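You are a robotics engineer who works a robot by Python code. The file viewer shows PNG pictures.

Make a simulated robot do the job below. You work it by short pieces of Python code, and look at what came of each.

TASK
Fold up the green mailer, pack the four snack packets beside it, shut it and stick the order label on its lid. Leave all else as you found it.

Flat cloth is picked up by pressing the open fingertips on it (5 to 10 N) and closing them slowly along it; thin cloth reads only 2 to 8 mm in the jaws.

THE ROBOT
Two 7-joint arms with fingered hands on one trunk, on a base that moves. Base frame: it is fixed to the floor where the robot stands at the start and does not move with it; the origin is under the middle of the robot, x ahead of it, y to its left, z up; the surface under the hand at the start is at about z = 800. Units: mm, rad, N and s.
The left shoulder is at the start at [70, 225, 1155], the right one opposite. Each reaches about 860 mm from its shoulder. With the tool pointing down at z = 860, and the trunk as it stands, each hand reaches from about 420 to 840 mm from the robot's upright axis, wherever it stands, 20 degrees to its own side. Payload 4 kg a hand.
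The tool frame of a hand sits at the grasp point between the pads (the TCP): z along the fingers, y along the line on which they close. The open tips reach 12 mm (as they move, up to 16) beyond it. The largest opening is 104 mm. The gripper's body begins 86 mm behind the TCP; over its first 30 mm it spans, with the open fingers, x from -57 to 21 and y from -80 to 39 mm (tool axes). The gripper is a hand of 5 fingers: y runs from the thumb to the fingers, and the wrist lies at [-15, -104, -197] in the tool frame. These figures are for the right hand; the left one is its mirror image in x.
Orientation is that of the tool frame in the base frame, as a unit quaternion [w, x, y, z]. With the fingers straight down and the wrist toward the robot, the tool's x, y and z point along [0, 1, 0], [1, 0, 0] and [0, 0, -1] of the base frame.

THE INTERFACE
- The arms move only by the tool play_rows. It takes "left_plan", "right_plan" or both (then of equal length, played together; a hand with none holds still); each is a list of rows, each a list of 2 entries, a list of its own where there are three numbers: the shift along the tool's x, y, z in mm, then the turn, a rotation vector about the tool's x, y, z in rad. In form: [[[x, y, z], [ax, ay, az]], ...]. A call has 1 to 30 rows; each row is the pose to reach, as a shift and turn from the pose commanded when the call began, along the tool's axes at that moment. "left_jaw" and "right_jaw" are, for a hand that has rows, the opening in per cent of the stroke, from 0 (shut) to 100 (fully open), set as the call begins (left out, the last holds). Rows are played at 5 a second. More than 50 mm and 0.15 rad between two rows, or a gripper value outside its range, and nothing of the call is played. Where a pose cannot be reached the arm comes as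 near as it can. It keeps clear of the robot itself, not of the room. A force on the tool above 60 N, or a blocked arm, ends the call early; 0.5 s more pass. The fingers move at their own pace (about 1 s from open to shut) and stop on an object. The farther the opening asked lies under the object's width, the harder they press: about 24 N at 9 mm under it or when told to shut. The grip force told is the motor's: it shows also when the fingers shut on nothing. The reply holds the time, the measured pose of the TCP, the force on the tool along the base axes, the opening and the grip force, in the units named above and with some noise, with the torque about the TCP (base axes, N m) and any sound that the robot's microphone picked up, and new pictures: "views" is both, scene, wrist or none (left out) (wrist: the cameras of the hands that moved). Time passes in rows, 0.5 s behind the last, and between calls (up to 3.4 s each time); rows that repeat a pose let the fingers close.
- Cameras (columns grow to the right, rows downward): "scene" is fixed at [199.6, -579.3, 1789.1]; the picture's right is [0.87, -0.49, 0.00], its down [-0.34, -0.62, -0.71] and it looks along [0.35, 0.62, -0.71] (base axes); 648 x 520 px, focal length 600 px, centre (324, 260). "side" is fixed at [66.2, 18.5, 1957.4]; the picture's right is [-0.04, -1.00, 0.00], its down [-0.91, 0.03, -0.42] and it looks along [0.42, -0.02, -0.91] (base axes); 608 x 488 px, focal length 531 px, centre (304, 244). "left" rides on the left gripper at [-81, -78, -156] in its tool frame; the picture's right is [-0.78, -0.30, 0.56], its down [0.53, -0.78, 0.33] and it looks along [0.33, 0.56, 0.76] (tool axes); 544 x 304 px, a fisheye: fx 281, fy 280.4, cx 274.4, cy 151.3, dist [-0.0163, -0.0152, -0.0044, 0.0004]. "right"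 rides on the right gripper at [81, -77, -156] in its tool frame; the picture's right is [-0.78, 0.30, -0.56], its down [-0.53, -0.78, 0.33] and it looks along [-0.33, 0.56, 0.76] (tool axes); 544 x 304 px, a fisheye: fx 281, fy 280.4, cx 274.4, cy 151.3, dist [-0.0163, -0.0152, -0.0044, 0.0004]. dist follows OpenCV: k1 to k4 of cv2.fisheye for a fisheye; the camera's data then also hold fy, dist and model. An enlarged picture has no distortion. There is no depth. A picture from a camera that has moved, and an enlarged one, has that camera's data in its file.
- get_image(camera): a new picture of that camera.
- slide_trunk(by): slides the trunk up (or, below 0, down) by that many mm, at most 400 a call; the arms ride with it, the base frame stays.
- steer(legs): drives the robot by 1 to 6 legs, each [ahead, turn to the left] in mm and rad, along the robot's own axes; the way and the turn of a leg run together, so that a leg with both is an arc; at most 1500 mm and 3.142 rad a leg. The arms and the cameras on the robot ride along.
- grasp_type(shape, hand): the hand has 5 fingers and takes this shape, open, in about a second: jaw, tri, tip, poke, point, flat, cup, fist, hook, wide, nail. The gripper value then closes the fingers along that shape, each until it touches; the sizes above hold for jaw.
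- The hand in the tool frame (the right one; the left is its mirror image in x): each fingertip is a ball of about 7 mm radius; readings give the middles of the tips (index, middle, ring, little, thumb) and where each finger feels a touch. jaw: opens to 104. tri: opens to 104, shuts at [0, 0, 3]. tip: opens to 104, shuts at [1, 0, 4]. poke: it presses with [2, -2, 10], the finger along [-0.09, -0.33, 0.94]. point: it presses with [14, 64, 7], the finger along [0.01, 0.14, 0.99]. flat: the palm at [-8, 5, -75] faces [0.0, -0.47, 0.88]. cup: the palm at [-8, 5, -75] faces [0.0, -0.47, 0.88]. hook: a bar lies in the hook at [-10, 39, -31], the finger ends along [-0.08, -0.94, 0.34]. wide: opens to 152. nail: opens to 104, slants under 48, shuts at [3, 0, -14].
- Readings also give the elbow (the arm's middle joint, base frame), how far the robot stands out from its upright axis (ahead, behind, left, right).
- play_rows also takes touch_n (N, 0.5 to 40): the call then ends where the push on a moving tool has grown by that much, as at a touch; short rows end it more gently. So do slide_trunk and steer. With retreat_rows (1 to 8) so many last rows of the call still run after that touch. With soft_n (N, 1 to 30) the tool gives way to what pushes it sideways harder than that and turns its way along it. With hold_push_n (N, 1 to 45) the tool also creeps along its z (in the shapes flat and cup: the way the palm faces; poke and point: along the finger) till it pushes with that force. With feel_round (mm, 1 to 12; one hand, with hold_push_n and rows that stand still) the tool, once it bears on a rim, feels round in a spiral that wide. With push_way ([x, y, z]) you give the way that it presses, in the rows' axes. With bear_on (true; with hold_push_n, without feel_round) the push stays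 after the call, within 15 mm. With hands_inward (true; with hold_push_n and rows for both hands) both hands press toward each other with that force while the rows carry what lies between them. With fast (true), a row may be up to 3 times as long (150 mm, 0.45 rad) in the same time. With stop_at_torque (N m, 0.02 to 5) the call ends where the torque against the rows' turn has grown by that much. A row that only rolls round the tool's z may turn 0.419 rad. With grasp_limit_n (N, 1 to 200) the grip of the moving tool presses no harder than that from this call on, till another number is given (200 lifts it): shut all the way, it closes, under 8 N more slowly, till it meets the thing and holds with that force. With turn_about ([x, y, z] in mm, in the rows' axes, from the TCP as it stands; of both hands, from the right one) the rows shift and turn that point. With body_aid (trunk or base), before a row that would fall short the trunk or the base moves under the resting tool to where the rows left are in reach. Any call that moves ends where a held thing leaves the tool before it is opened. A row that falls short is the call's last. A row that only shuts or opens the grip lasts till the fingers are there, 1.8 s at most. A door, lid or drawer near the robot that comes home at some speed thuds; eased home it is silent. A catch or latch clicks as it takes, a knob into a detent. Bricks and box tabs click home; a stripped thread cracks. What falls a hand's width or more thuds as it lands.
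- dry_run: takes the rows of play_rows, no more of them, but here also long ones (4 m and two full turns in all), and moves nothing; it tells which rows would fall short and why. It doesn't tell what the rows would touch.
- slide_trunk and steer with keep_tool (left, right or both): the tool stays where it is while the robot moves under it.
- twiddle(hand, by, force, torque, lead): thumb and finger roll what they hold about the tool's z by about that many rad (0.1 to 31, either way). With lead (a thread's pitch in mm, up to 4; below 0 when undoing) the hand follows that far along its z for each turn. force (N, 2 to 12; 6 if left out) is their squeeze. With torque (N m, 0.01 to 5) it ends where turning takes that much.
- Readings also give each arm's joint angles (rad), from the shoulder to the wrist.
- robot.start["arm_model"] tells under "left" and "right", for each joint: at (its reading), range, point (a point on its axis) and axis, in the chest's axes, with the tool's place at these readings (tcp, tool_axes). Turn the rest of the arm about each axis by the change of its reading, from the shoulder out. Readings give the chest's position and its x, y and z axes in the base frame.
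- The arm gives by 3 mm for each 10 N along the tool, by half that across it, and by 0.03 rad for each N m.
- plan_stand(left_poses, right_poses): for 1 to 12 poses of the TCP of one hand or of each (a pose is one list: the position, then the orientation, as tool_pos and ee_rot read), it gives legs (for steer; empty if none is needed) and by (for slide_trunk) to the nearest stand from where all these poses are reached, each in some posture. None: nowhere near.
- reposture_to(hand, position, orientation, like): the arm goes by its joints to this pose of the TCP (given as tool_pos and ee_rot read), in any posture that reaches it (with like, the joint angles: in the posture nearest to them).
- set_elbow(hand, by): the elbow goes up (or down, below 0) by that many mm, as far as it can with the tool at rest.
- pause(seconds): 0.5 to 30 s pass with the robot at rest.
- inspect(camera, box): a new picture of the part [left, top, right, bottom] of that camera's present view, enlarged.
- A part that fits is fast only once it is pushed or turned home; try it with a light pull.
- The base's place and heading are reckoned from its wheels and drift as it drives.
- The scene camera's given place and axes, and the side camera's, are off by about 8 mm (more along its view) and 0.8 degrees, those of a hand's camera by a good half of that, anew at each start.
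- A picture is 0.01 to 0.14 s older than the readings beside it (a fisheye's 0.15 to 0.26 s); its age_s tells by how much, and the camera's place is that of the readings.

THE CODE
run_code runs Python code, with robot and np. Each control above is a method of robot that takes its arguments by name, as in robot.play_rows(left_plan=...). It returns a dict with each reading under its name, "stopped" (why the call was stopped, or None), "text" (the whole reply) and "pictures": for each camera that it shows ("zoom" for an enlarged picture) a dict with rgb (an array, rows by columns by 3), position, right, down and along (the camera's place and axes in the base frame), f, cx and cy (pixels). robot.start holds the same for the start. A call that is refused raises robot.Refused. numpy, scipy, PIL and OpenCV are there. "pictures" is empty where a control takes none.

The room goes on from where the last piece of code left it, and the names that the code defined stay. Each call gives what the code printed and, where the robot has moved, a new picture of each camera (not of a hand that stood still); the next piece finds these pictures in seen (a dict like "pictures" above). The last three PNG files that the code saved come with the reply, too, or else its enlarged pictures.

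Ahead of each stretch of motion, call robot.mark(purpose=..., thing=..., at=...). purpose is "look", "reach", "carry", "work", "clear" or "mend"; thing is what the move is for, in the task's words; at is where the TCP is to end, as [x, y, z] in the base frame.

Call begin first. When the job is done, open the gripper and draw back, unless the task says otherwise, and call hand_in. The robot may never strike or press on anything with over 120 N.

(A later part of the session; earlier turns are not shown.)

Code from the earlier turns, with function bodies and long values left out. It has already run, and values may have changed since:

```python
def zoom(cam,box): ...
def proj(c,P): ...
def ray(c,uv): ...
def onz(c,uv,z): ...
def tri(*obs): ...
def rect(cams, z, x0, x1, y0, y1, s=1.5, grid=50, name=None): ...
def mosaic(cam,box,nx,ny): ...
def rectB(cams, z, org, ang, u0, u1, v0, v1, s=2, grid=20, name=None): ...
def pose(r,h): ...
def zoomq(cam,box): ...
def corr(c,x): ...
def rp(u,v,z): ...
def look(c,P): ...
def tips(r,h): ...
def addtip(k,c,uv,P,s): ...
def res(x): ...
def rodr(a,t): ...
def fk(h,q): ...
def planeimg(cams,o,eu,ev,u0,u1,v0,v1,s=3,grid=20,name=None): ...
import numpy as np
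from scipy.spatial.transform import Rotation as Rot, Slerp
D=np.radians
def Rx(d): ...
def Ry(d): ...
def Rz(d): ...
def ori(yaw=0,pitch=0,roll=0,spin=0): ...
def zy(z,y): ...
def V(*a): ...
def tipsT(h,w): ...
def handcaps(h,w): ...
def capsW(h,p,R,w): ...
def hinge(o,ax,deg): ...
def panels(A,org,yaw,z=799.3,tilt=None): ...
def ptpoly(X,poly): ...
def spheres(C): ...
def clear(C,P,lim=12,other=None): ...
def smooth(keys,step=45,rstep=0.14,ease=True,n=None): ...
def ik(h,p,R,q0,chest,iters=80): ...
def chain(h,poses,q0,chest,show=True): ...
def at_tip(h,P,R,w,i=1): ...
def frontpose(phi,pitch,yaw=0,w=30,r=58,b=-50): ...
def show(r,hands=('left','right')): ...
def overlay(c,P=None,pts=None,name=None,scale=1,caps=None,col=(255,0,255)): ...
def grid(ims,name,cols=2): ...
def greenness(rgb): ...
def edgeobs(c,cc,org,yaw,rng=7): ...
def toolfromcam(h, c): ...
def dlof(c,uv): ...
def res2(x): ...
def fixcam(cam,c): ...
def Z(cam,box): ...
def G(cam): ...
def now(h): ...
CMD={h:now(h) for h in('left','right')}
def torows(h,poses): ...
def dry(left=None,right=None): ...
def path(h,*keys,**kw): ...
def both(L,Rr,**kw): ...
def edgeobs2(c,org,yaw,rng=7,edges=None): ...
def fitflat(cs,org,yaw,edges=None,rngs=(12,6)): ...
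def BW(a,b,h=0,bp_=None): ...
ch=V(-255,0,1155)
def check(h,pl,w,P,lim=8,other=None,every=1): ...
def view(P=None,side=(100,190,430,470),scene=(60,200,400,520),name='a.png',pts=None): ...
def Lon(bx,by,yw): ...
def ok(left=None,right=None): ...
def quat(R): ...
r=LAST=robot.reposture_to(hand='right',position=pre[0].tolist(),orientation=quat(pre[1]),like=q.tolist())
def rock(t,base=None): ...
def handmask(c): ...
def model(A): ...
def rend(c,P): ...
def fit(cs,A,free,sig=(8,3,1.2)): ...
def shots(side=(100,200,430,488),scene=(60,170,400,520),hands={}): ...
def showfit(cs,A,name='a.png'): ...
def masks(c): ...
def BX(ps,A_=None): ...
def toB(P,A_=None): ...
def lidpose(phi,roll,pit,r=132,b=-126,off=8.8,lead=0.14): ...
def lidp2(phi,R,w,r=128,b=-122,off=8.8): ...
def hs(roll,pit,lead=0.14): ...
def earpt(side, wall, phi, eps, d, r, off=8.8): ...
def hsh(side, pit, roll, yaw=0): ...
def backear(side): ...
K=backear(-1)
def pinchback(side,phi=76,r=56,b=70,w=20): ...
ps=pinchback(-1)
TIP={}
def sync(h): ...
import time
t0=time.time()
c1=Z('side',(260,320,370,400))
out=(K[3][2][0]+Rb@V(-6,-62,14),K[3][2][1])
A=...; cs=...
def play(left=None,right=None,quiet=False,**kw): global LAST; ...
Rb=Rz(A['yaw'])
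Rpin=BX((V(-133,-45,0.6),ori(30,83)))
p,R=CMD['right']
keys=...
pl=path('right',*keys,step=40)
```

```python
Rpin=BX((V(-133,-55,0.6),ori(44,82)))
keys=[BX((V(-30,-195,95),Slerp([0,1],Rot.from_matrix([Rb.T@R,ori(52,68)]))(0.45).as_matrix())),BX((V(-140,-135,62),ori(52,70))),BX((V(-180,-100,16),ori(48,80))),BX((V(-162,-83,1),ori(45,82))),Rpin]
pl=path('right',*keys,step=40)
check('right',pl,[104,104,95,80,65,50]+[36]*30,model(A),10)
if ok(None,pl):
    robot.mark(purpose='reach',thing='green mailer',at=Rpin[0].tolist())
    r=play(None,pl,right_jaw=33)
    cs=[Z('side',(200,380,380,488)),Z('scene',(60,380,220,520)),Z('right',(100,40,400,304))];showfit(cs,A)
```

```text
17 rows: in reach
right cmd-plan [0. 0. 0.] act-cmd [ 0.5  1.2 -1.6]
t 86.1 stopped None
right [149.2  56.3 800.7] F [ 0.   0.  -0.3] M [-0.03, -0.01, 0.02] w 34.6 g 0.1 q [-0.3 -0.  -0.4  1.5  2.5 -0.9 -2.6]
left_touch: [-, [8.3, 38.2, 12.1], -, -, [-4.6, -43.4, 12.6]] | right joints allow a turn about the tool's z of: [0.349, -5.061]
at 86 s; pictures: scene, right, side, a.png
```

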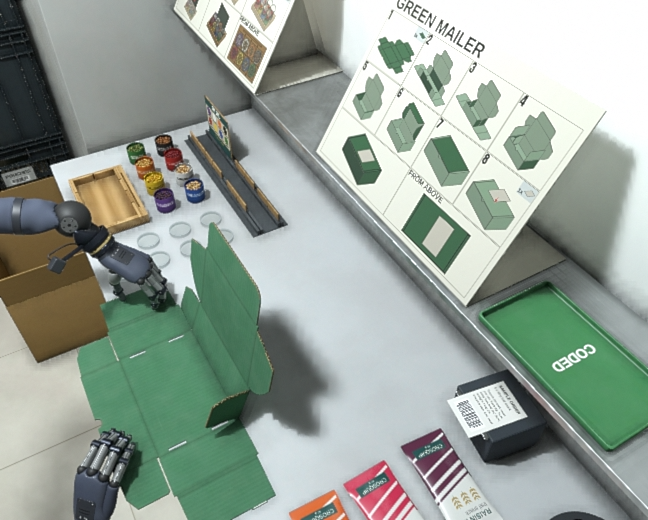

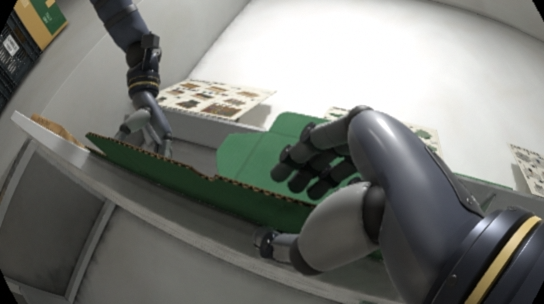

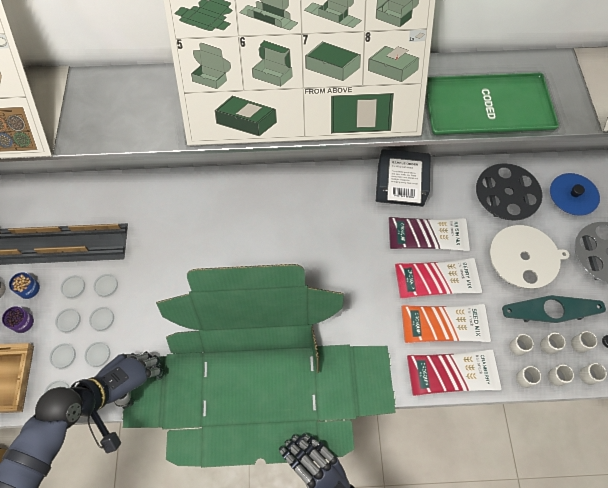

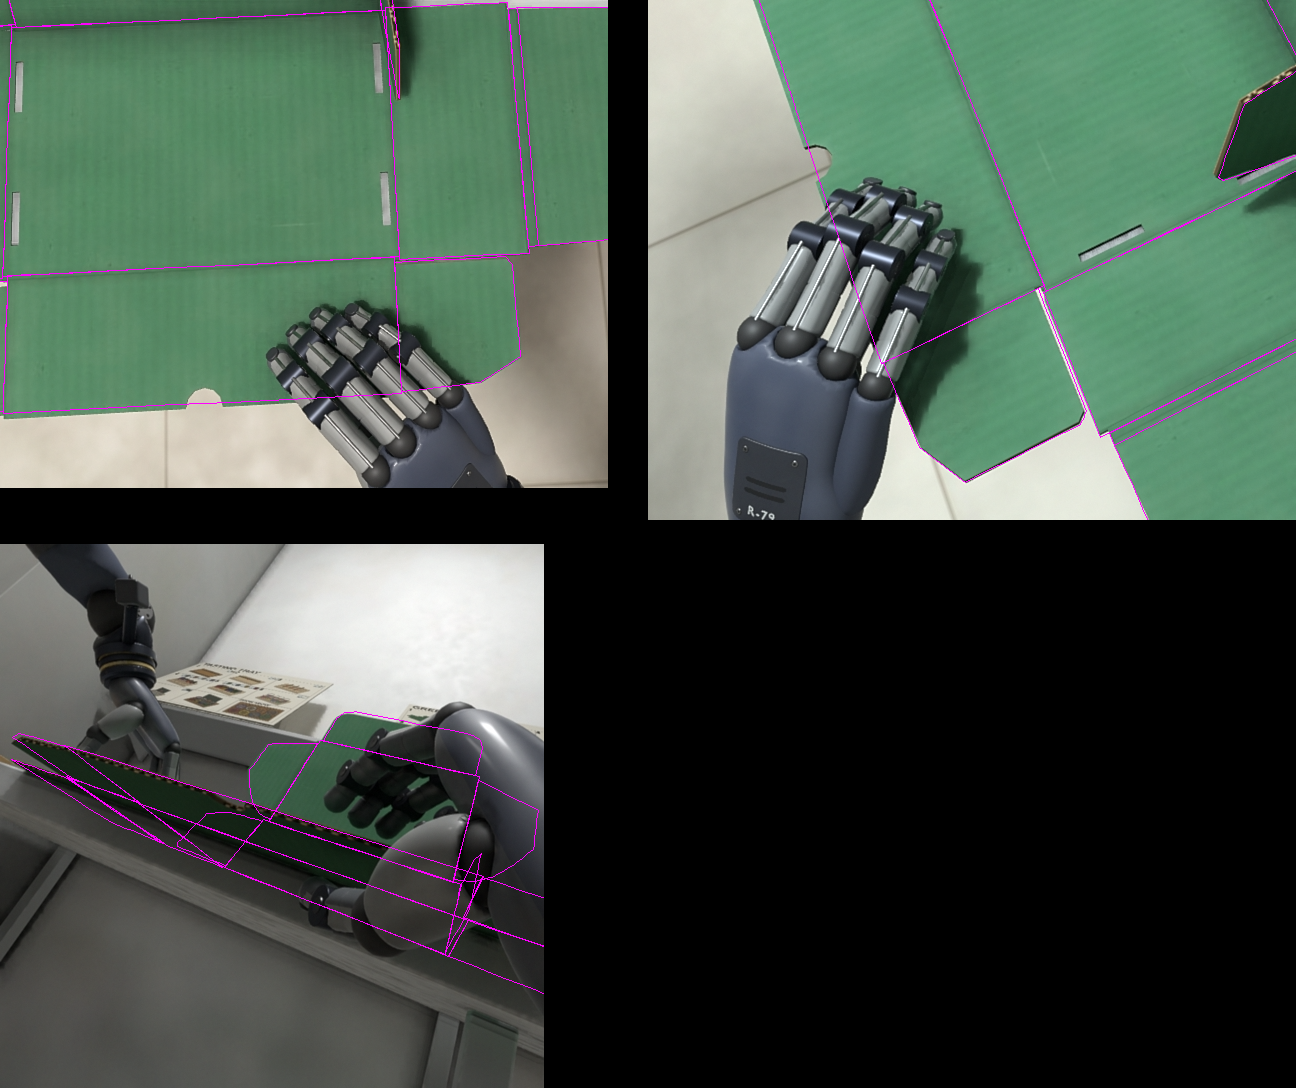

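```python
A2={**A,'x':264.3,'y':112.0}
Lb=BX((V(10,52,6.0),ori(-90,0.3)),A2)
def frontpose(phi,pitch,yaw,w,r=56,b=-50,A_=None):
    er=V(-np.cos(D(phi)),0,np.sin(D(phi)));n=V(np.sin(D(phi)),0,np.cos(D(phi)))
    return BX(at_tip('right',V(-76.5,b,0)+er*r-n*9,ori(yaw,pitch),w,4),A_)
Lc=capsW('left',Lb[0]+V(0,0,7),Lb[1],61)
q=V(*LAST['right_joint angles'])
FK=((0,82,42),(15,70,36),(35,52,28),(60,30,18),(90,10,10),(115,2,6),(136,-2,4))
for phi,pit,yw_ in FK:
    ps=frontpose(phi,pit,yw_,42,A_=A2);P=model({**A2,'front':phi})
    print(phi,clear(capsW('right',*ps,42),P,9,Lc),'L',clear(Lc,{k:P[k] for k in P if k not in('base','outL','outR')},20)[:-1]);q=chain('right',[('',ps)],q,ch)
chain('left',[('',Lb)],V(*LAST['left_joint angles']),ch)
robot.mark(purpose='reach',thing='green mailer',at=Rpin[0].tolist())
r=play(None,[CMD['right']],right_jaw=0)
if r['right_gripper_force']>8:
    p,R=CMD['left']
    Lp=path('left',(p+V(0,-4,34),R),((p+Lb[0])/2*V(1,1,0)+V(-6,0,848),ori(-66,0)),(Lb[0]+V(0,6,28),Lb[1]),n=8)+[(Lb[0]+V(0,0,d),Lb[1]) for d in (15,7,2,-2,-4)]
    p,R=CMD['right'];Rp=[(p,R)]*2+smooth([(p,R),(p+V(-17,1,0),R)],n=5)
    check('left',Lp[:8],61,model(A2),14)
    if ok(Lp,Rp):
        robot.mark(purpose='work',thing='green mailer',at=Lp[-1][0].tolist())
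        r=play(Lp+[Lp[-1]],Rp)
        cs=shots(scene=(30,140,370,520));A=fit(cs,A2,['x','y','yaw','back']);showfit(cs,A)
```

```text
0 ['front:t2 -0'] L []
           err    0 0.00 margin j2 0.15 q [-0.4 -0.3 -0.2  1.6  2.2 -1.  -2.5] elb [-298. -138.  857.] wr [-12. -91. 745.]
15 ['front:t2 -0'] L []
           err    0 0.00 margin j2 0.19 q [-0.5 -0.2 -0.3  1.9  2.1 -0.6 -2.4] elb [-327. -150.  866.] wr [-32. -78. 804.]
35 ['front:t2 0'] L []
           err    0 0.00 margin j4 0.41 q [ 0.2  0.4 -1.3  2.1  2.1  0.9 -1.8] elb [-116. -347.  856.] wr [-36. -49. 890.]
60 ['front:t3 0'] L []
           err    0 0.00 margin j5 0.22 q [ 0.3  0.2 -1.1  2.2  2.6  1.3 -2.3] elb [ -72. -277.  849.] wr [ -0.  -5. 981.]
90 ['front:t3 0'] L []
           err    0 0.00 margin j5 0.06 q [ 0.3 -0.1 -0.8  2.   2.8  1.6 -2.6] elb [ -72. -169.  850.] wr [  74.   27. 1041.]
115 ['front:t3 0', 'HAND i3-m1 32'] L []
           err    0 0.00 margin j5 0.04 q [ 0.4 -0.2 -0.7  1.9  2.8  1.7 -2.6] elb [ -54. -136.  865.] wr [ 123.   37. 1053.]
136 ['front:t3 0', 'HAND i2-m1 25'] L ['front:i1 15']
           err    0 0.00 margin j5 0.02 q [ 0.4 -0.3 -0.6  1.7  2.8  1.7 -2.7] elb [ -42. -124.  875.] wr [ 154.   41. 1050.]
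           err    0 0.00 margin j6 0.78 q [ 0.9  0.7 -1.   1.5  1.7 -1.2 -1. ] elb [  25.  434. 1008.] wr [ 288.  270. 1004.]
right cmd-plan [0. 0. 0.] act-cmd [-0.6  0.4 -0.5]
t 88.2 stopped None
right [148.1  55.5 801.8] F [0.4 1.3 4.4] M [-0.16, -0.15, 0.04] w 0.2 g 23.8 q [-0.3 -0.  -0.4  1.5  2.5 -0.9 -2.6]
left_mean force: [-0.13, -2.76, 20.14] | left_touch: [-, [8.4, 37.8, 12.4], -, -, [-3.8, -43.8, 10.3]] | right_mean force: [-0.03, 0.19, 1.02] | right_touch: [[1.9, -0.6, 3.4], [-11.1, 1.1, 4.5], [-28.7, -0.6, 0.7], [-43.0, -1.7, -11.2], [-0.2, -2.8, 2.2]] | right joints allow a turn about the tool's z of: [0.349, -5.061]
13 rows: in reach
left cmd-plan [0. 0. 0.] act-cmd [-0.1 -0.5 11. ]
right cmd-plan [0. 0. 0.] act-cmd [ 0.9  1.2 -1.8]
t 91.5 stopped None
left [273.9 163.6 814.7] F [-0.9  2.3 21.2] M [0.22, 0.08, -0.09] w 64.0 g 0.1 q [ 1.1  0.8 -1.2  1.5  1.8 -1.1 -1.1]
right [132.6  57.3 800.5] F [ 4.8 -0.7  1.9] M [-0.15, -0.18, 0.04] w 0.2 g 24.1 q [-0.3 -0.  -0.4  1.6  2.5 -0.9 -2.6]
left_touch: [[-10.1, 41.1, 12.0], [6.9, 38.0, 12.3], -, -, [-3.2, -45.0, 11.0]] | right_touch: [[6.9, 0.1, 5.7], [-9.6, -0.1, 5.2], [-27.3, -0.2, 1.5], [-42.7, -1.6, -10.4], [0.3, -2.9, 2.1]] | left joints allow a turn about the tool's z of: [2.269, -3.491] | right joints allow a turn about the tool's z of: [0.349, -5.061]
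{'x': 265.7, 'y': 113.4, 'yaw': -0.1, 'back': 66.1} cost 481
at 91 s; pictures: scene, right, left, side, a.png
```

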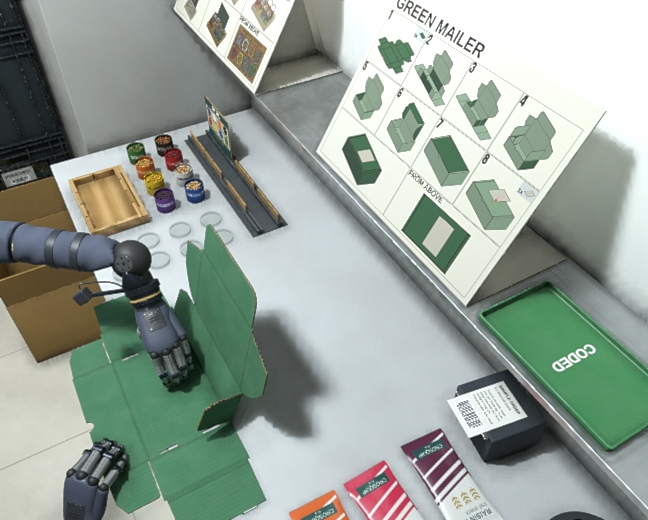

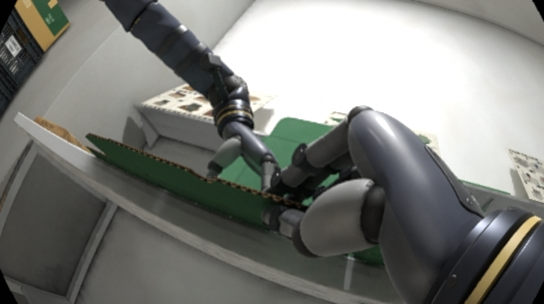

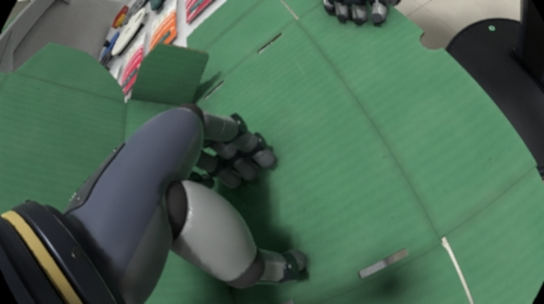

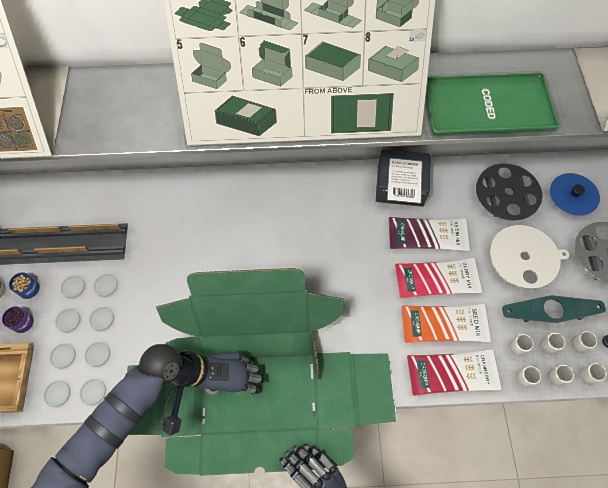

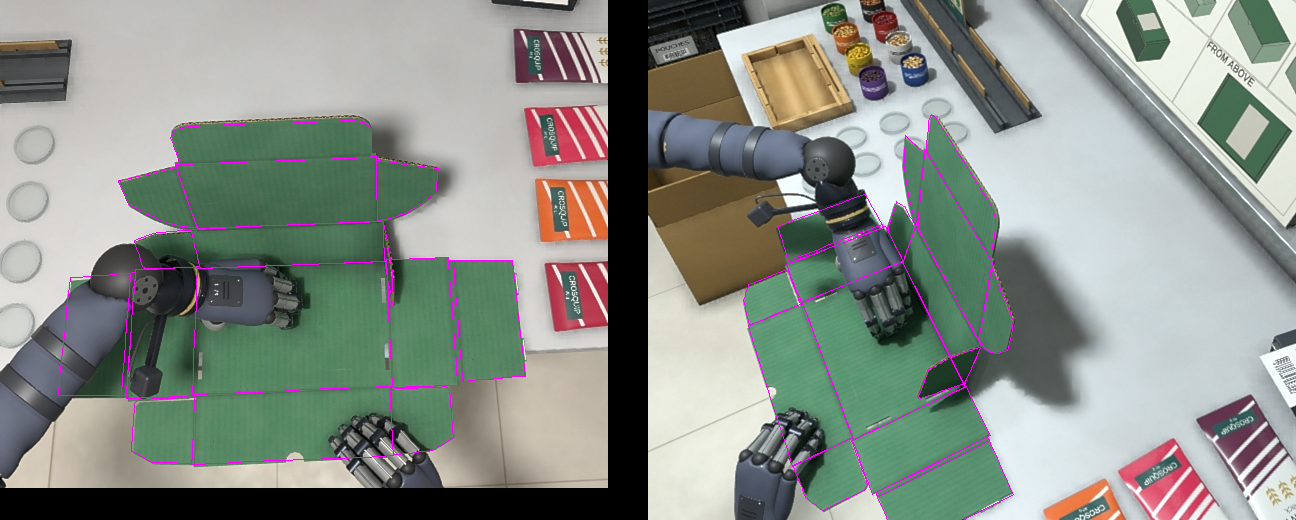

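```python
Lc=capsW('left',*pose(LAST,'left'),62)
FK=((0,82,44,-55),(15,70,48,-58),(35,52,50,-64),(60,32,44,-70),(90,12,32,-74),(115,3,24,-75),(134,-1,20,-75))
q=V(*LAST['right_joint angles']);keys=[]
for phi,pit,yw_,b in FK:
    ps=frontpose(phi,pit,yw_,46,b=b);P=model({**A,'front':phi});keys.append(ps)
    print(phi,clear(capsW('right',*ps,46),P,12,Lc));q=chain('right',[('',ps)],q,ch)
pl=[CMD['right']]+smooth([CMD['right']]+keys,step=14,rstep=0.11);ok(None,pl)
```

```text
0 ['front:t2 -1']
           err    0 0.00 margin j2 0.16 q [-0.4 -0.2 -0.2  1.7  2.2 -1.  -2.4] elb [-294. -144.  854.] wr [ -6. -97. 747.]
15 ['front:t2 -2']
           err    0 0.00 margin j2 0.33 q [-0.4 -0.1 -0.3  1.9  2.  -0.7 -2.1] elb [-296. -196.  845.] wr [   1. -113.  806.]
35 ['front:t2 -4']
           err    0 0.00 margin j4 0.40 q [-0.1  0.3 -0.6  2.1  0.7 -0.3 -0.5] elb [-212. -317.  839.] wr [  19. -116.  891.]
60 ['front:t2 -1']
           err    0 0.00 margin j4 0.30 q [ 0.2  0.3 -0.8  2.2  0.1 -0.9  0.3] elb [-111. -322.  848.] wr [ 42. -84. 976.]
90 ['front:t3 0']
           err    0 0.00 margin j4 0.42 q [ 0.8  0.4 -1.2  2.1  0.3 -1.4  0.9] elb [  44. -324.  939.] wr [  91.  -34. 1038.]
115 ['front:t3 0', 'HAND i3-m1 37']
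           err    0 0.00 margin j4 0.59 q [ 1.2  0.3 -1.5  1.9  0.6 -1.4  1.2] elb [ 106. -318. 1030.] wr [ 133.   -9. 1052.]
134 ['front:t3 0', 'HAND i2-m1 32']
           err    0 0.00 margin j6 0.66 q [ 1.2  0.3 -1.5  1.8  0.7 -1.4  1.2] elb [ 116. -307. 1045.] wr [ 160.    0. 1049.]
19 rows: right hand would fall short: row 12, 13, 14, 15, 16, 17, 18, 19 (row 12: joint 5 at its end (1 is at the shoulder); short by 9.0 mm and 0.122 rad; another posture of the arm reaches the last pose; with body_aid the robot looks for a place from which the rows are in reach)
right
at 91 s; pictures: scene, side
```

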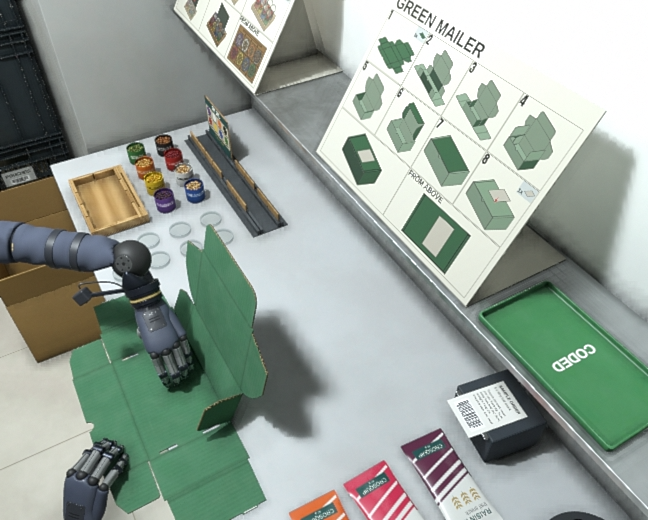

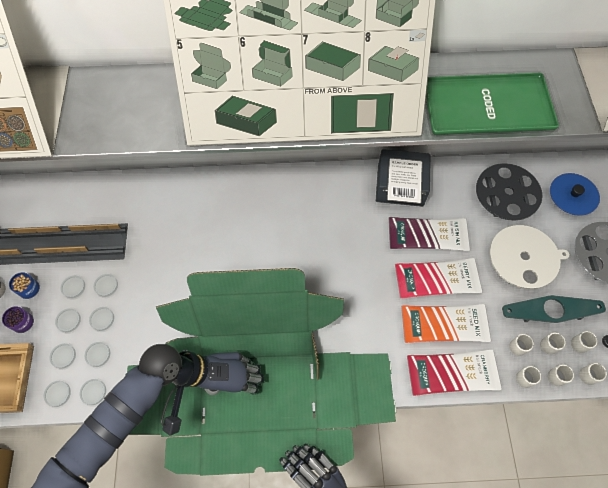

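```python
def frontpose2(phi,rot,obl,w,r=56,b=-50,side=-1):
    er=V(-np.cos(D(phi)),0,np.sin(D(phi)));n=V(np.sin(D(phi)),0,np.cos(D(phi)))
    R=Ry(rot)@ori(obl,84)
    return BX(at_tip('right',V(-76.5,b,0)+er*r-n*9,R,w,4))
FK=((0,0,44,-55),(15,12,48,-55),(35,31,50,-55),(60,55,46,-55),(90,78,36,-55),(115,84,26,-55),(134,86,20,-55))
q=V(*LAST['right_joint angles']);keys=[]
for phi,rot,obl,b in FK:
    ps=frontpose2(phi,rot,obl,36,b=b);P=model({**A,'front':phi});keys.append(ps)
    print(phi,clear(capsW('right',*ps,36),P,14,Lc));q=chain('right',[('',ps)],q,ch)
pl=[CMD['right']]+smooth([CMD['right']]+keys,step=14,rstep=0.11);ok(None,pl)
```

```text
0 ['front:t3 0']
           err    0 0.00 margin j2 0.15 q [-0.4 -0.3 -0.1  1.6  2.2 -1.1 -2.4] elb [-289. -140.  853.] wr [ -6. -96. 735.]
15 ['front:t3 0']
           err    0 0.00 margin j2 0.24 q [-0.4 -0.2 -0.2  1.8  2.1 -0.8 -2.1] elb [-300. -166.  851.] wr [  -4. -105.  778.]
35 ['front:t3 0', 'efR:palm 11']
           err    0 0.00 margin j2 0.48 q [-0.3  0.1 -0.4  2.   1.8 -0.3 -1.4] elb [-277. -242.  838.] wr [   4. -110.  840.]
60 ['front:t3 0']
           err    0 0.00 margin j5 0.34 q [ 0.8  0.6 -1.6  2.1  2.5  0.9 -1. ] elb [   4. -408.  955.] wr [  30. -101.  922.]
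90 ['front:t3 0']
           err   78 0.45 margin j5 0.00 q [ 1.3  0.5 -1.9  2.2  2.9  1.  -0.9] elb [  98. -377. 1081.] wr [  74.  -76. 1007.]
115 ['front:t3 0', 'HAND i3-m1 40']
           err   54 0.18 margin j2 0.00 q [ 0.1 -0.4 -0.3  2.   2.9  1.5 -2.9] elb [-134.  -91.  857.] wr [ 128.  -58. 1021.]
134 ['front:t3 0', 'HAND i3-m1 33']
           err   28 0.09 margin j2 0.00 q [ 0.2 -0.4 -0.3  1.9  2.9  1.5 -2.8] elb [-106.  -90.  864.] wr [ 152.  -34. 1027.]
19 rows: right hand would fall short: row 13, 14, 15, 16, 17, 18, 19 (row 13: joint 5 at its end (1 is at the shoulder); short by 3.0 mm and 0.052 rad; another posture of the arm reaches the last pose; with body_aid the robot looks for a place from which the rows are in reach)
right
at 91 s; pictures: scene, side
```

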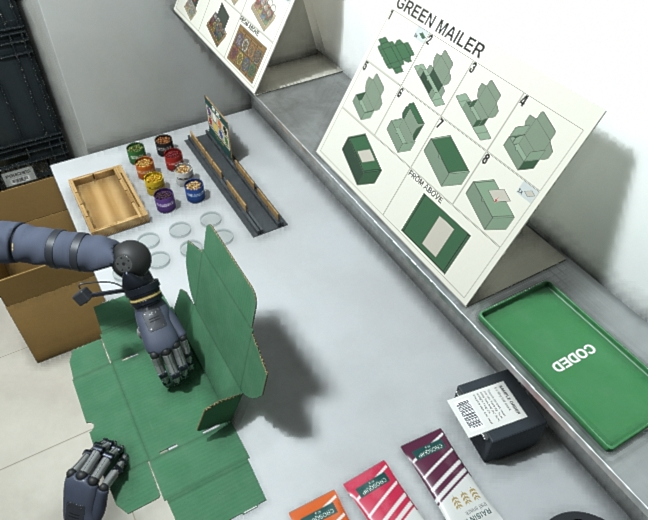

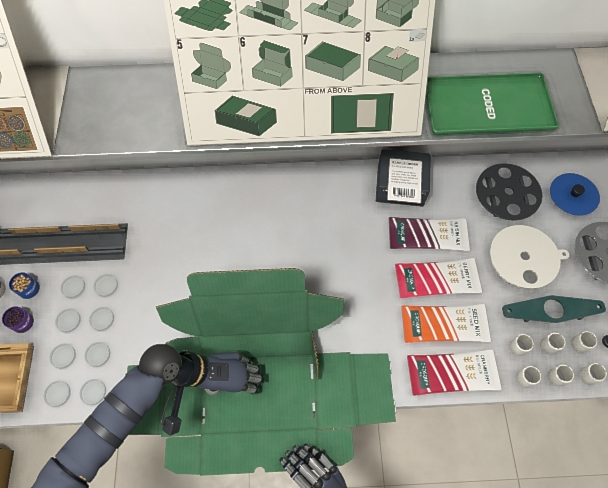

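```python
FK=((0,82,44,-55,56),(15,76,42,-55,58),(35,68,38,-55,60),(60,63,36,-55,61),(90,60,36,-55,60),(115,58,36,-55,60),(135,56,36,-55,60))
q=V(*LAST['right_joint angles']);keys=[]
for phi,pit,yw_,b,r_ in FK:
    ps=frontpose(phi,pit,yw_,62,b=b,r=r_);P=model({**A,'front':phi});keys.append(ps)
    print(phi,clear(capsW('right',*ps,62),P,14,Lc),clear([c for c in capsW('right',*ps,62) if c[0][0]!='t'],P,14));q=chain('right',[('',ps)],q,ch)
pl=[CMD['right']]+smooth([CMD['right']]+keys,step=13,rstep=0.11);ok(None,pl)
```

```text
0 ['front:t2 -5'] []
           err    0 0.00 margin j2 0.17 q [-0.4 -0.2 -0.2  1.7  2.2 -1.  -2.4] elb [-296. -145.  854.] wr [ -5. -96. 755.]
15 ['front:t2 -2'] []
           err    0 0.00 margin j2 0.21 q [-0.5 -0.2 -0.3  1.8  2.1 -0.8 -2.3] elb [-312. -157.  858.] wr [-15. -93. 792.]
35 ['front:t3 0'] []
           err    0 0.00 margin j2 0.29 q [-0.5 -0.1 -0.4  2.   1.9 -0.4 -2.1] elb [-316. -181.  855.] wr [-22. -82. 842.]
60 ['front:t3 0'] []
           err    0 0.00 margin j4 0.43 q [ 0.1  0.5 -1.1  2.1  1.8  0.5 -1.6] elb [-144. -354.  853.] wr [ -9. -76. 882.]
90 ['front:t3 0'] []
           err    0 0.00 margin j4 0.43 q [ 0.4  0.5 -1.3  2.1  2.1  0.7 -1.6] elb [ -61. -373.  887.] wr [ 22. -75. 904.]
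115 ['front:t3 0'] []
           err    0 0.00 margin j4 0.48 q [ 0.5  0.5 -1.3  2.   2.2  0.7 -1.6] elb [ -28. -374.  906.] wr [ 50. -74. 910.]
135 ['front:t3 0', 'HAND i3-palm 31'] []
           err    0 0.00 margin j4 0.54 q [ 0.6  0.5 -1.4  2.   2.2  0.7 -1.5] elb [ -10. -373.  917.] wr [ 70. -73. 907.]
16 rows: in reach
at 91 s; pictures: scene, side
```

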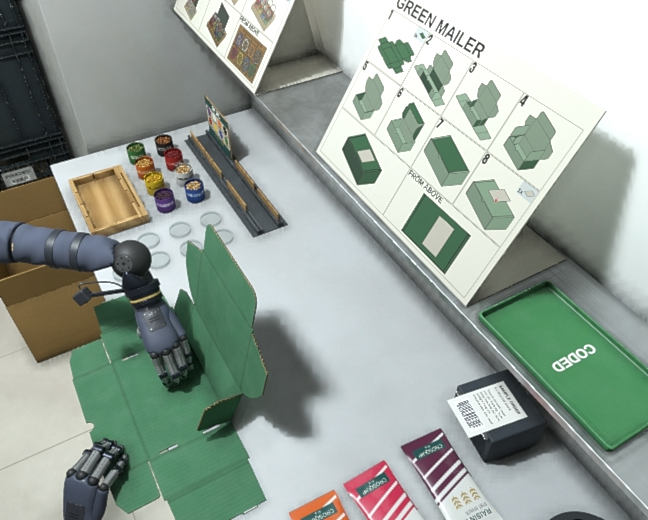

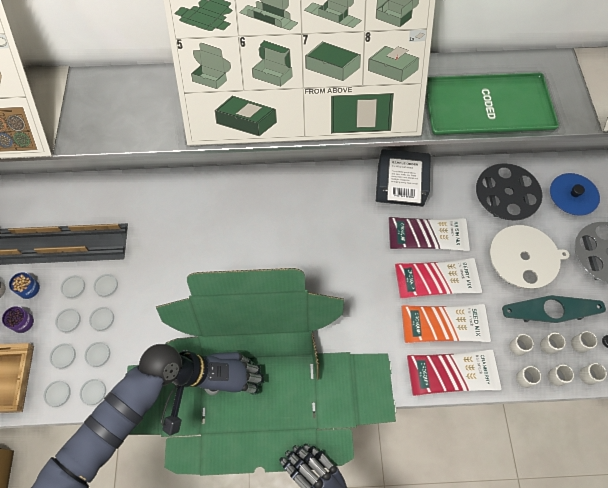

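```python
def frontear(side,A_=None):
    h='left' if side>0 else 'right';K=[]
    for eps,phi,d,r,pit,roll,yw_ in ((0,70,54,46,16,18,8),(15,80,54,46,16,14,8),(45,82,54,46,16,12,6),(75,78,54,46,16,12,4),(100,73,53,46,16,14,2),(122,68,52,46,16,16,0)):
        K.append((eps,phi,BX(at_tip(h,earpt(side,-1,phi,eps,d,r,9.5),hsh(side,pit,roll,yw_),104,1),A_)))
    return K
def pinchfront(side,phi=78,r=55,b=70,w=20):
    h='left' if side>0 else 'right';er=V(-np.cos(D(phi)),0,np.sin(D(phi)));n=V(np.sin(D(phi)),0,np.cos(D(phi)))
    return BX(at_tip(h,V(-76.5,side*b,0)+er*r-n*9,hsh(side,14,12),w,4))
KF=frontear(-1)
for eps,phi,ps in KF:
    print(eps,toB(ps[0]),clear(capsW('right',*ps,104),model({**A,'front':phi,'efR':eps}),12,Lc))
ps=pinchfront(-1);print(toB(ps[0]),clear(capsW('right',*ps,20),model({**A,'front':78,'efR':160}),12,Lc))
back=[keys[5],keys[4],frontpose(66,62,40,62,b=-60,r=60)]
mid=BX((V(-165,-130,62),Slerp([0,1],Rot.from_matrix([back[-1][1],KF[0][2][1]]))(0.55).as_matrix()))
pre=(KF[0][2][0]+V(-14,0,-3),KF[0][2][1])
allp=keys+back+[mid,pre]+[k[2] for k in KF[1:]]+[ps]
ok(None,allp);chain('right',[('',k) for k in allp[6:]],q,ch);
```

```text
0 [-160.9 -169.6   33.6] ['efR:m2 -2']
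15 [-139.8 -169.1   43.8] ['efR:i3 1']
45 [-111.9 -160.9   49.6] ['efR:i3 -1']
75 [ -97.6 -141.2   55. ] ['efR:i3 -2']
100 [ -98.5 -120.9   57.4] ['efR:i3 -2']
122 [-107.9 -103.9   56.7] ['efR:i3 -1']
[-79.7 -71.8  56.1] ['front:t3 0', 'efR:i3 -2']
18 rows: in reach
           err    0 0.00 margin j4 0.54 q [ 0.6  0.5 -1.4  2.   2.2  0.7 -1.5] elb [ -10. -373.  917.] wr [ 70. -73. 907.]
           err    0 0.00 margin j4 0.48 q [ 0.5  0.5 -1.3  2.   2.2  0.7 -1.6] elb [ -27. -375.  906.] wr [ 50. -74. 910.]
           err    0 0.00 margin j4 0.43 q [ 0.4  0.5 -1.3  2.1  2.1  0.7 -1.6] elb [ -60. -374.  888.] wr [ 22. -75. 904.]
           err    0 0.00 margin j4 0.42 q [ 0.3  0.6 -1.2  2.1  1.9  0.5 -1.5] elb [-101. -382.  877.] wr [  7. -91. 888.]
           err    0 0.00 margin j4 0.27 q [-0.   0.8 -1.   2.2  1.7  0.4 -0.6] elb [-182. -462.  925.] wr [ -41. -189.  877.]
           err    0 0.00 margin j4 0.40 q [-0.   1.  -1.   2.1  1.2  0.4  0.5] elb [-179. -491.  959.] wr [ -32. -243.  842.]
           err    0 0.00 margin j4 0.39 q [-0.1  0.9 -0.8  2.1  1.3  0.2  0.4] elb [-190. -474.  937.] wr [   1. -240.  862.]
           err    0 0.00 margin j4 0.44 q [-0.   0.8 -0.7  2.1  1.2 -0.   0.6] elb [-181. -455.  917.] wr [  34. -235.  871.]
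           err    0 0.00 margin j4 0.47 q [ 0.   0.8 -0.7  2.   1.1 -0.1  0.7] elb [-160. -442.  907.] wr [  55. -220.  876.]
           err    0 0.00 margin j4 0.49 q [ 0.1  0.7 -0.8  2.   1.  -0.   0.8] elb [-140. -438.  907.] wr [  62. -204.  875.]
           err    0 0.00 margin j4 0.50 q [ 0.2  0.7 -0.9  2.   1.   0.   0.8] elb [-126. -437.  908.] wr [  61. -192.  871.]
           err    0 0.00 margin j4 0.59 q [ 0.2  0.6 -0.9  1.9  0.9 -0.1  0.9] elb [-115. -395.  880.] wr [  87. -158.  870.]
at 91 s; pictures: scene, side
```

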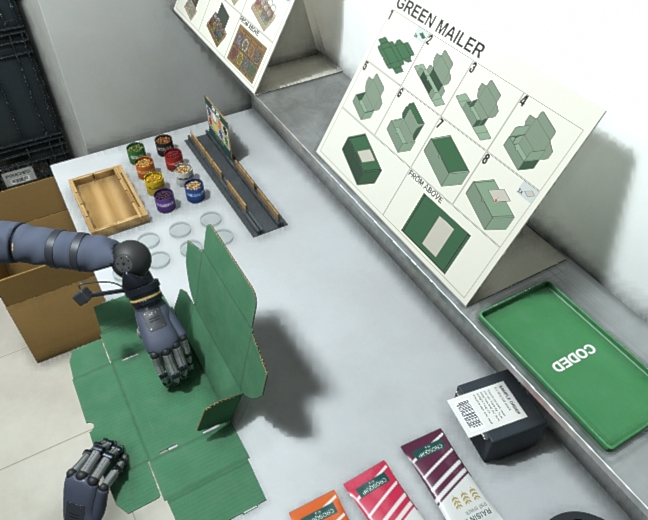

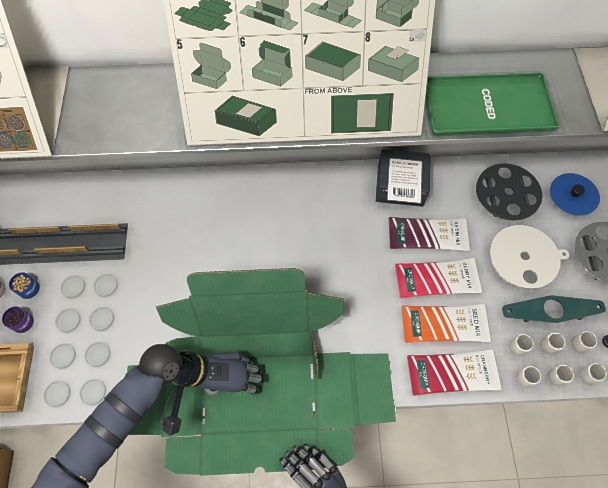

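```python
robot.mark(purpose='work',thing='green mailer',at=keys[-1][0].tolist())
r=play(None,[CMD['right']],right_jaw=60,quiet=True);print(r['right_width'])
pl=smooth([CMD['right']]+keys,step=13,rstep=0.11)
r=play(None,pl+[pl[-1]]*3)
cs=shots(scene=(30,140,370,520));A['front']=133;A=fit(cs,A,['x','y','yaw','front','back'],sig=(4,1.2))
cs=[Z('side',(160,330,400,470)),Z('scene',(60,290,280,520)),Z('left',(200,0,544,304))];showfit(cs,A);print(toB(tips(r,'right')))
```

```text
61.5
right cmd-plan [0. 0. 0.] act-cmd [-2.4  0.5  5.2]
t 98.7 stopped None
right [238.5  70.3 888.7] F [-2.4  1.9  2.3] M [0.02, 0.08, -0.05] w 62.1 g 0.2 q [ 0.2  0.3 -0.8  2.   2.6  0.4 -2.3]
left_mean force: [2.29, 0.15, 18.69] | left_touch: [[-10.8, 40.3, 12.2], [6.8, 38.7, 12.5], -, -, [-3.7, -43.5, 12.5]] | right_mean force: [-1.97, 1.03, 2.48] | right_touch: [-, -, -, -, [-7.8, -41.2, 11.3]] | right joints allow a turn about the tool's z of: [0.524, -2.618]
{'x': 267.3, 'y': 112.9, 'yaw': 0.8, 'front': 151.2, 'back': 66.0} cost 443
[[-12.6 -22.2 116.4]
 [ -3.8 -35.8 115.9]
 [  5.7 -51.8 119.1]
 [  5.5 -68.4 127.2]
 [-44.1 -55.   52.9]]
at 99 s; pictures: scene, right, side, a.png
```

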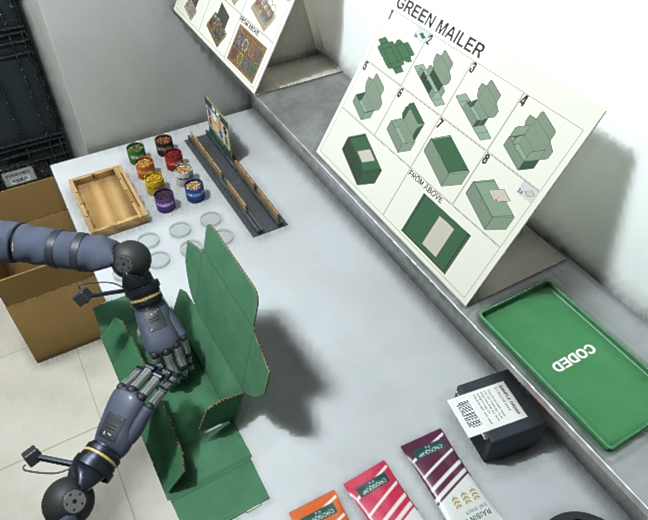

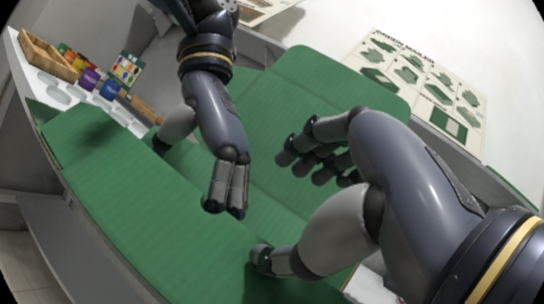

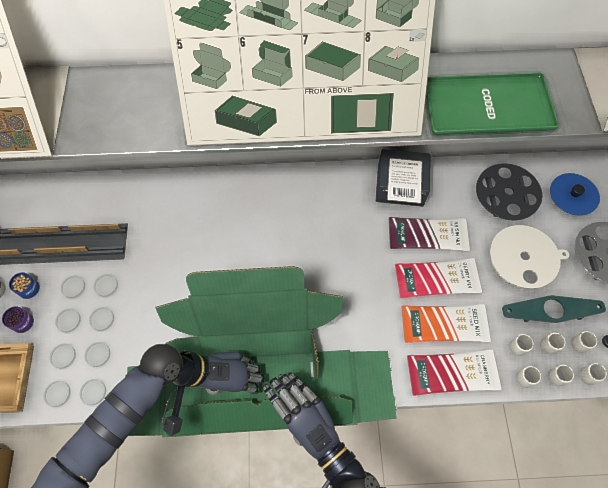

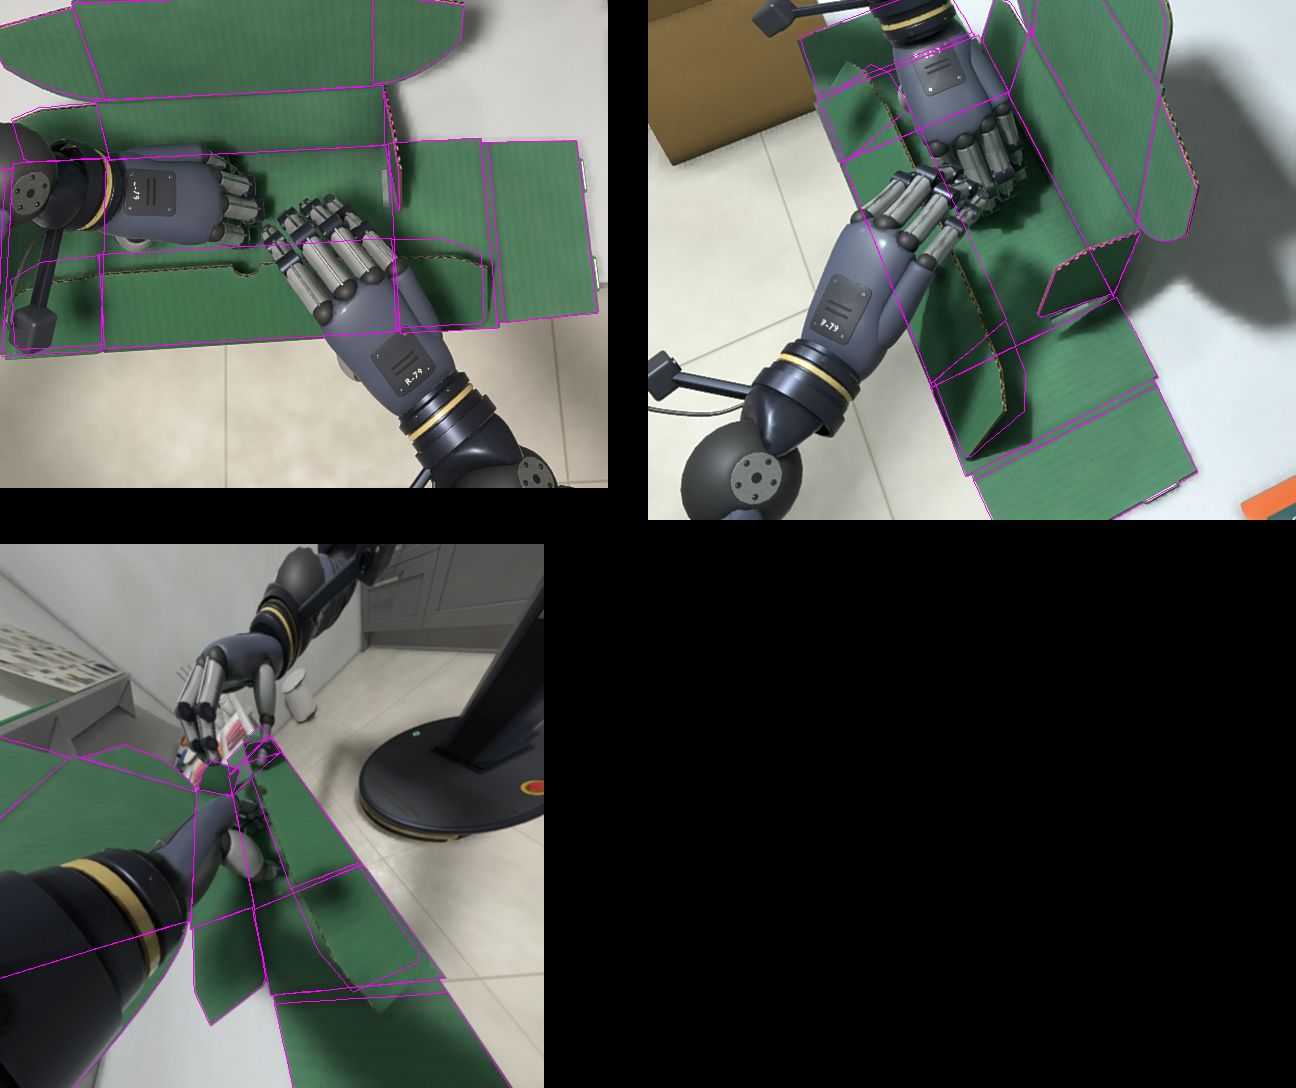

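```python
A['front']=130
pl=[frontpose(ph,56,36,62,b=-55,r=60) for ph in (138,141,144,147,150,153,156)]
P=model({**A,'front':155});print(clear(Lc,{k:P[k] for k in('front','efL')},20),clear(capsW('right',*pl[-1],62),P,14,Lc))
robot.mark(purpose='work',thing='green mailer',at=pl[-1][0].tolist())
r=play(None,pl,touch_n=4)
T=toB(tips(r,'right'));print(T,180-np.degrees(np.arctan2(T[4,2],T[4,0]+76.5))+9)
cs=[Z('side',(160,330,400,470)),Z('scene',(60,290,280,520)),Z('left',(200,0,544,304))];showfit(cs,{**A,'front':145})
```

```text
['front:i2 -2', 'table:m3 4'] ['front:t3 -1', 'HAND i3-m1 25']
right cmd-plan [-14.   -0.3  16.6] act-cmd [-1.2 -0.4  3.4]
t 99.9 stopped stopped in row 4 (right hand): the force on the tool changed by as much as was asked; the commanded pose now lies on the row's line, as far along as the tool got
right [243.   68.4 887.4] F [-2.  -0.6  2.1] M [-0.04, 0.09, -0.03] w 64.3 g 0.0 q [ 0.2  0.3 -0.9  2.   2.6  0.4 -2.2]
left_touch: [[-10.3, 40.7, 11.6], [5.5, 37.2, 12.2], -, -, [-4.5, -42.9, 12.4]] | right_touch: [-, -, -, -, [-5.9, -43.1, 10.9]] | right joints allow a turn about the tool's z of: [0.524, -3.142] | stopped in row 4 (right hand): the force on the tool changed by as much as was asked; the commanded pose now lies on the row's line, as far along as the tool got
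[[ -8.3 -23.7 114.9]
 [  0.7 -37.2 114.4]
 [ 10.4 -53.  117.8]
 [ 10.5 -69.5 125.9]
 [-41.3 -55.5  50.8]] 133.70733516949406
at 100 s; pictures: scene, right, side, a.png
```

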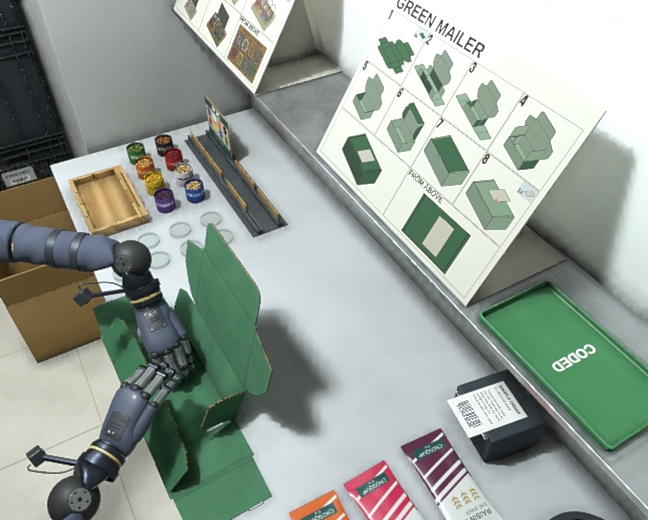

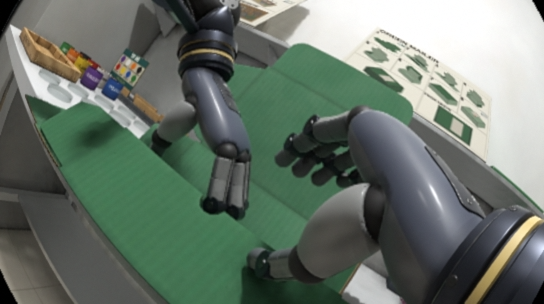

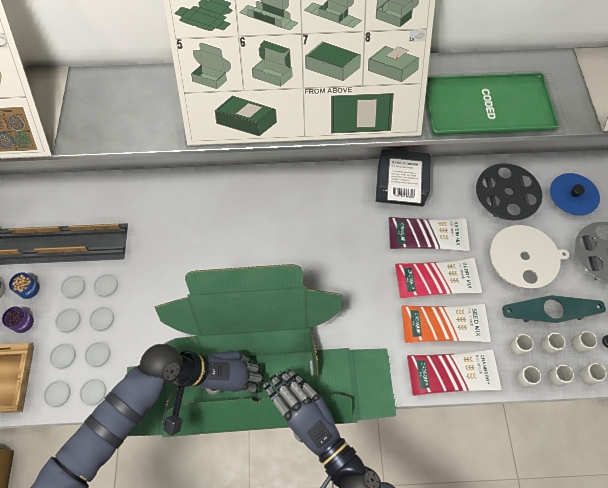

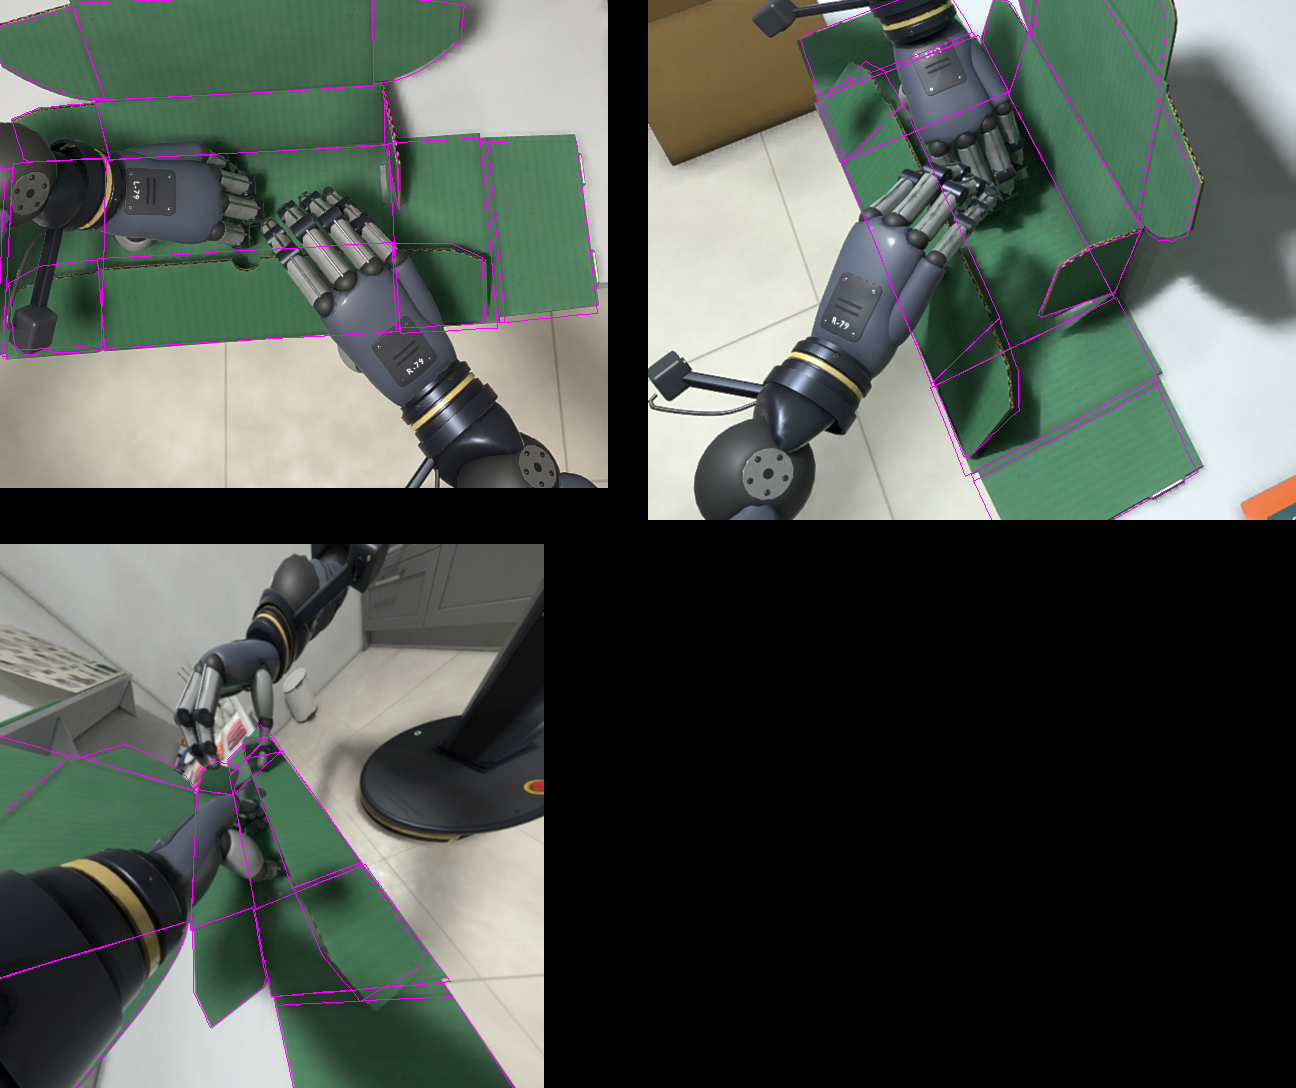

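```python
cs=shots(scene=(30,140,370,520));A['front']=135;A=fit(cs,A,['x','y','yaw'],sig=(4,1.2))
KF=frontear(-1)
back=[frontpose(115,58,36,62,b=-55,r=60),frontpose(90,60,36,62,b=-55,r=60),frontpose(64,62,40,62,b=-60,r=60)]
mid=BX((V(-172,-125,62),Slerp([0,1],Rot.from_matrix([Rz(-A['yaw'])@back[-1][1],Rz(-A['yaw'])@KF[0][2][1]]))(0.5).as_matrix()))
pre=(KF[0][2][0]+V(-17,0,-4),KF[0][2][1])
p1=smooth([CMD['right']]+back,step=22,ease=False);p2=smooth([back[-1],mid,pre],step=35)
check('right',p2,80,model({**A,'front':70}),12)
if ok(None,p1+p2):
    robot.mark(purpose='reach',thing='green mailer',at=pre[0].tolist())
    r=play(None,p1+p2,right_jaw=100)
    cs=shots(scene=(30,140,370,520));A['front']=70;A=fit(cs,A,['x','y','yaw','front','back'],sig=(4,1.2))
    cs=[Z('side',(160,330,400,488)),Z('scene',(60,290,280,520)),Z('right',(60,0,400,304))];showfit(cs,A)
```

```text
{'x': 269.9, 'y': 113.0, 'yaw': 1.3} cost 440
5 [100. -23. 860.] ['efR:r3 12']
15 rows: in reach
right cmd-plan [0. 0. 0.] act-cmd [-0.4  0.8 -1.1]
t 104.1 stopped None
right [ 95.6 -59.5 830.2] F [0.1 0.1 0.7] M [0.0, -0.01, -0.04] w 97.6 g 0.1 q [-0.4  0.7 -0.4  2.1  2.4 -0.2 -0.9]
left_touch: [[-10.2, 40.3, 12.3], [7.0, 37.1, 12.2], -, -, [-3.5, -41.9, 10.9]] | right joints allow a turn about the tool's z of: [0.698, -3.142]
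{'x': 268.8, 'y': 113.1, 'yaw': 1.4, 'front': 73.9, 'back': 65.5} cost 460
at 107 s; pictures: scene, right, side, a.png
```

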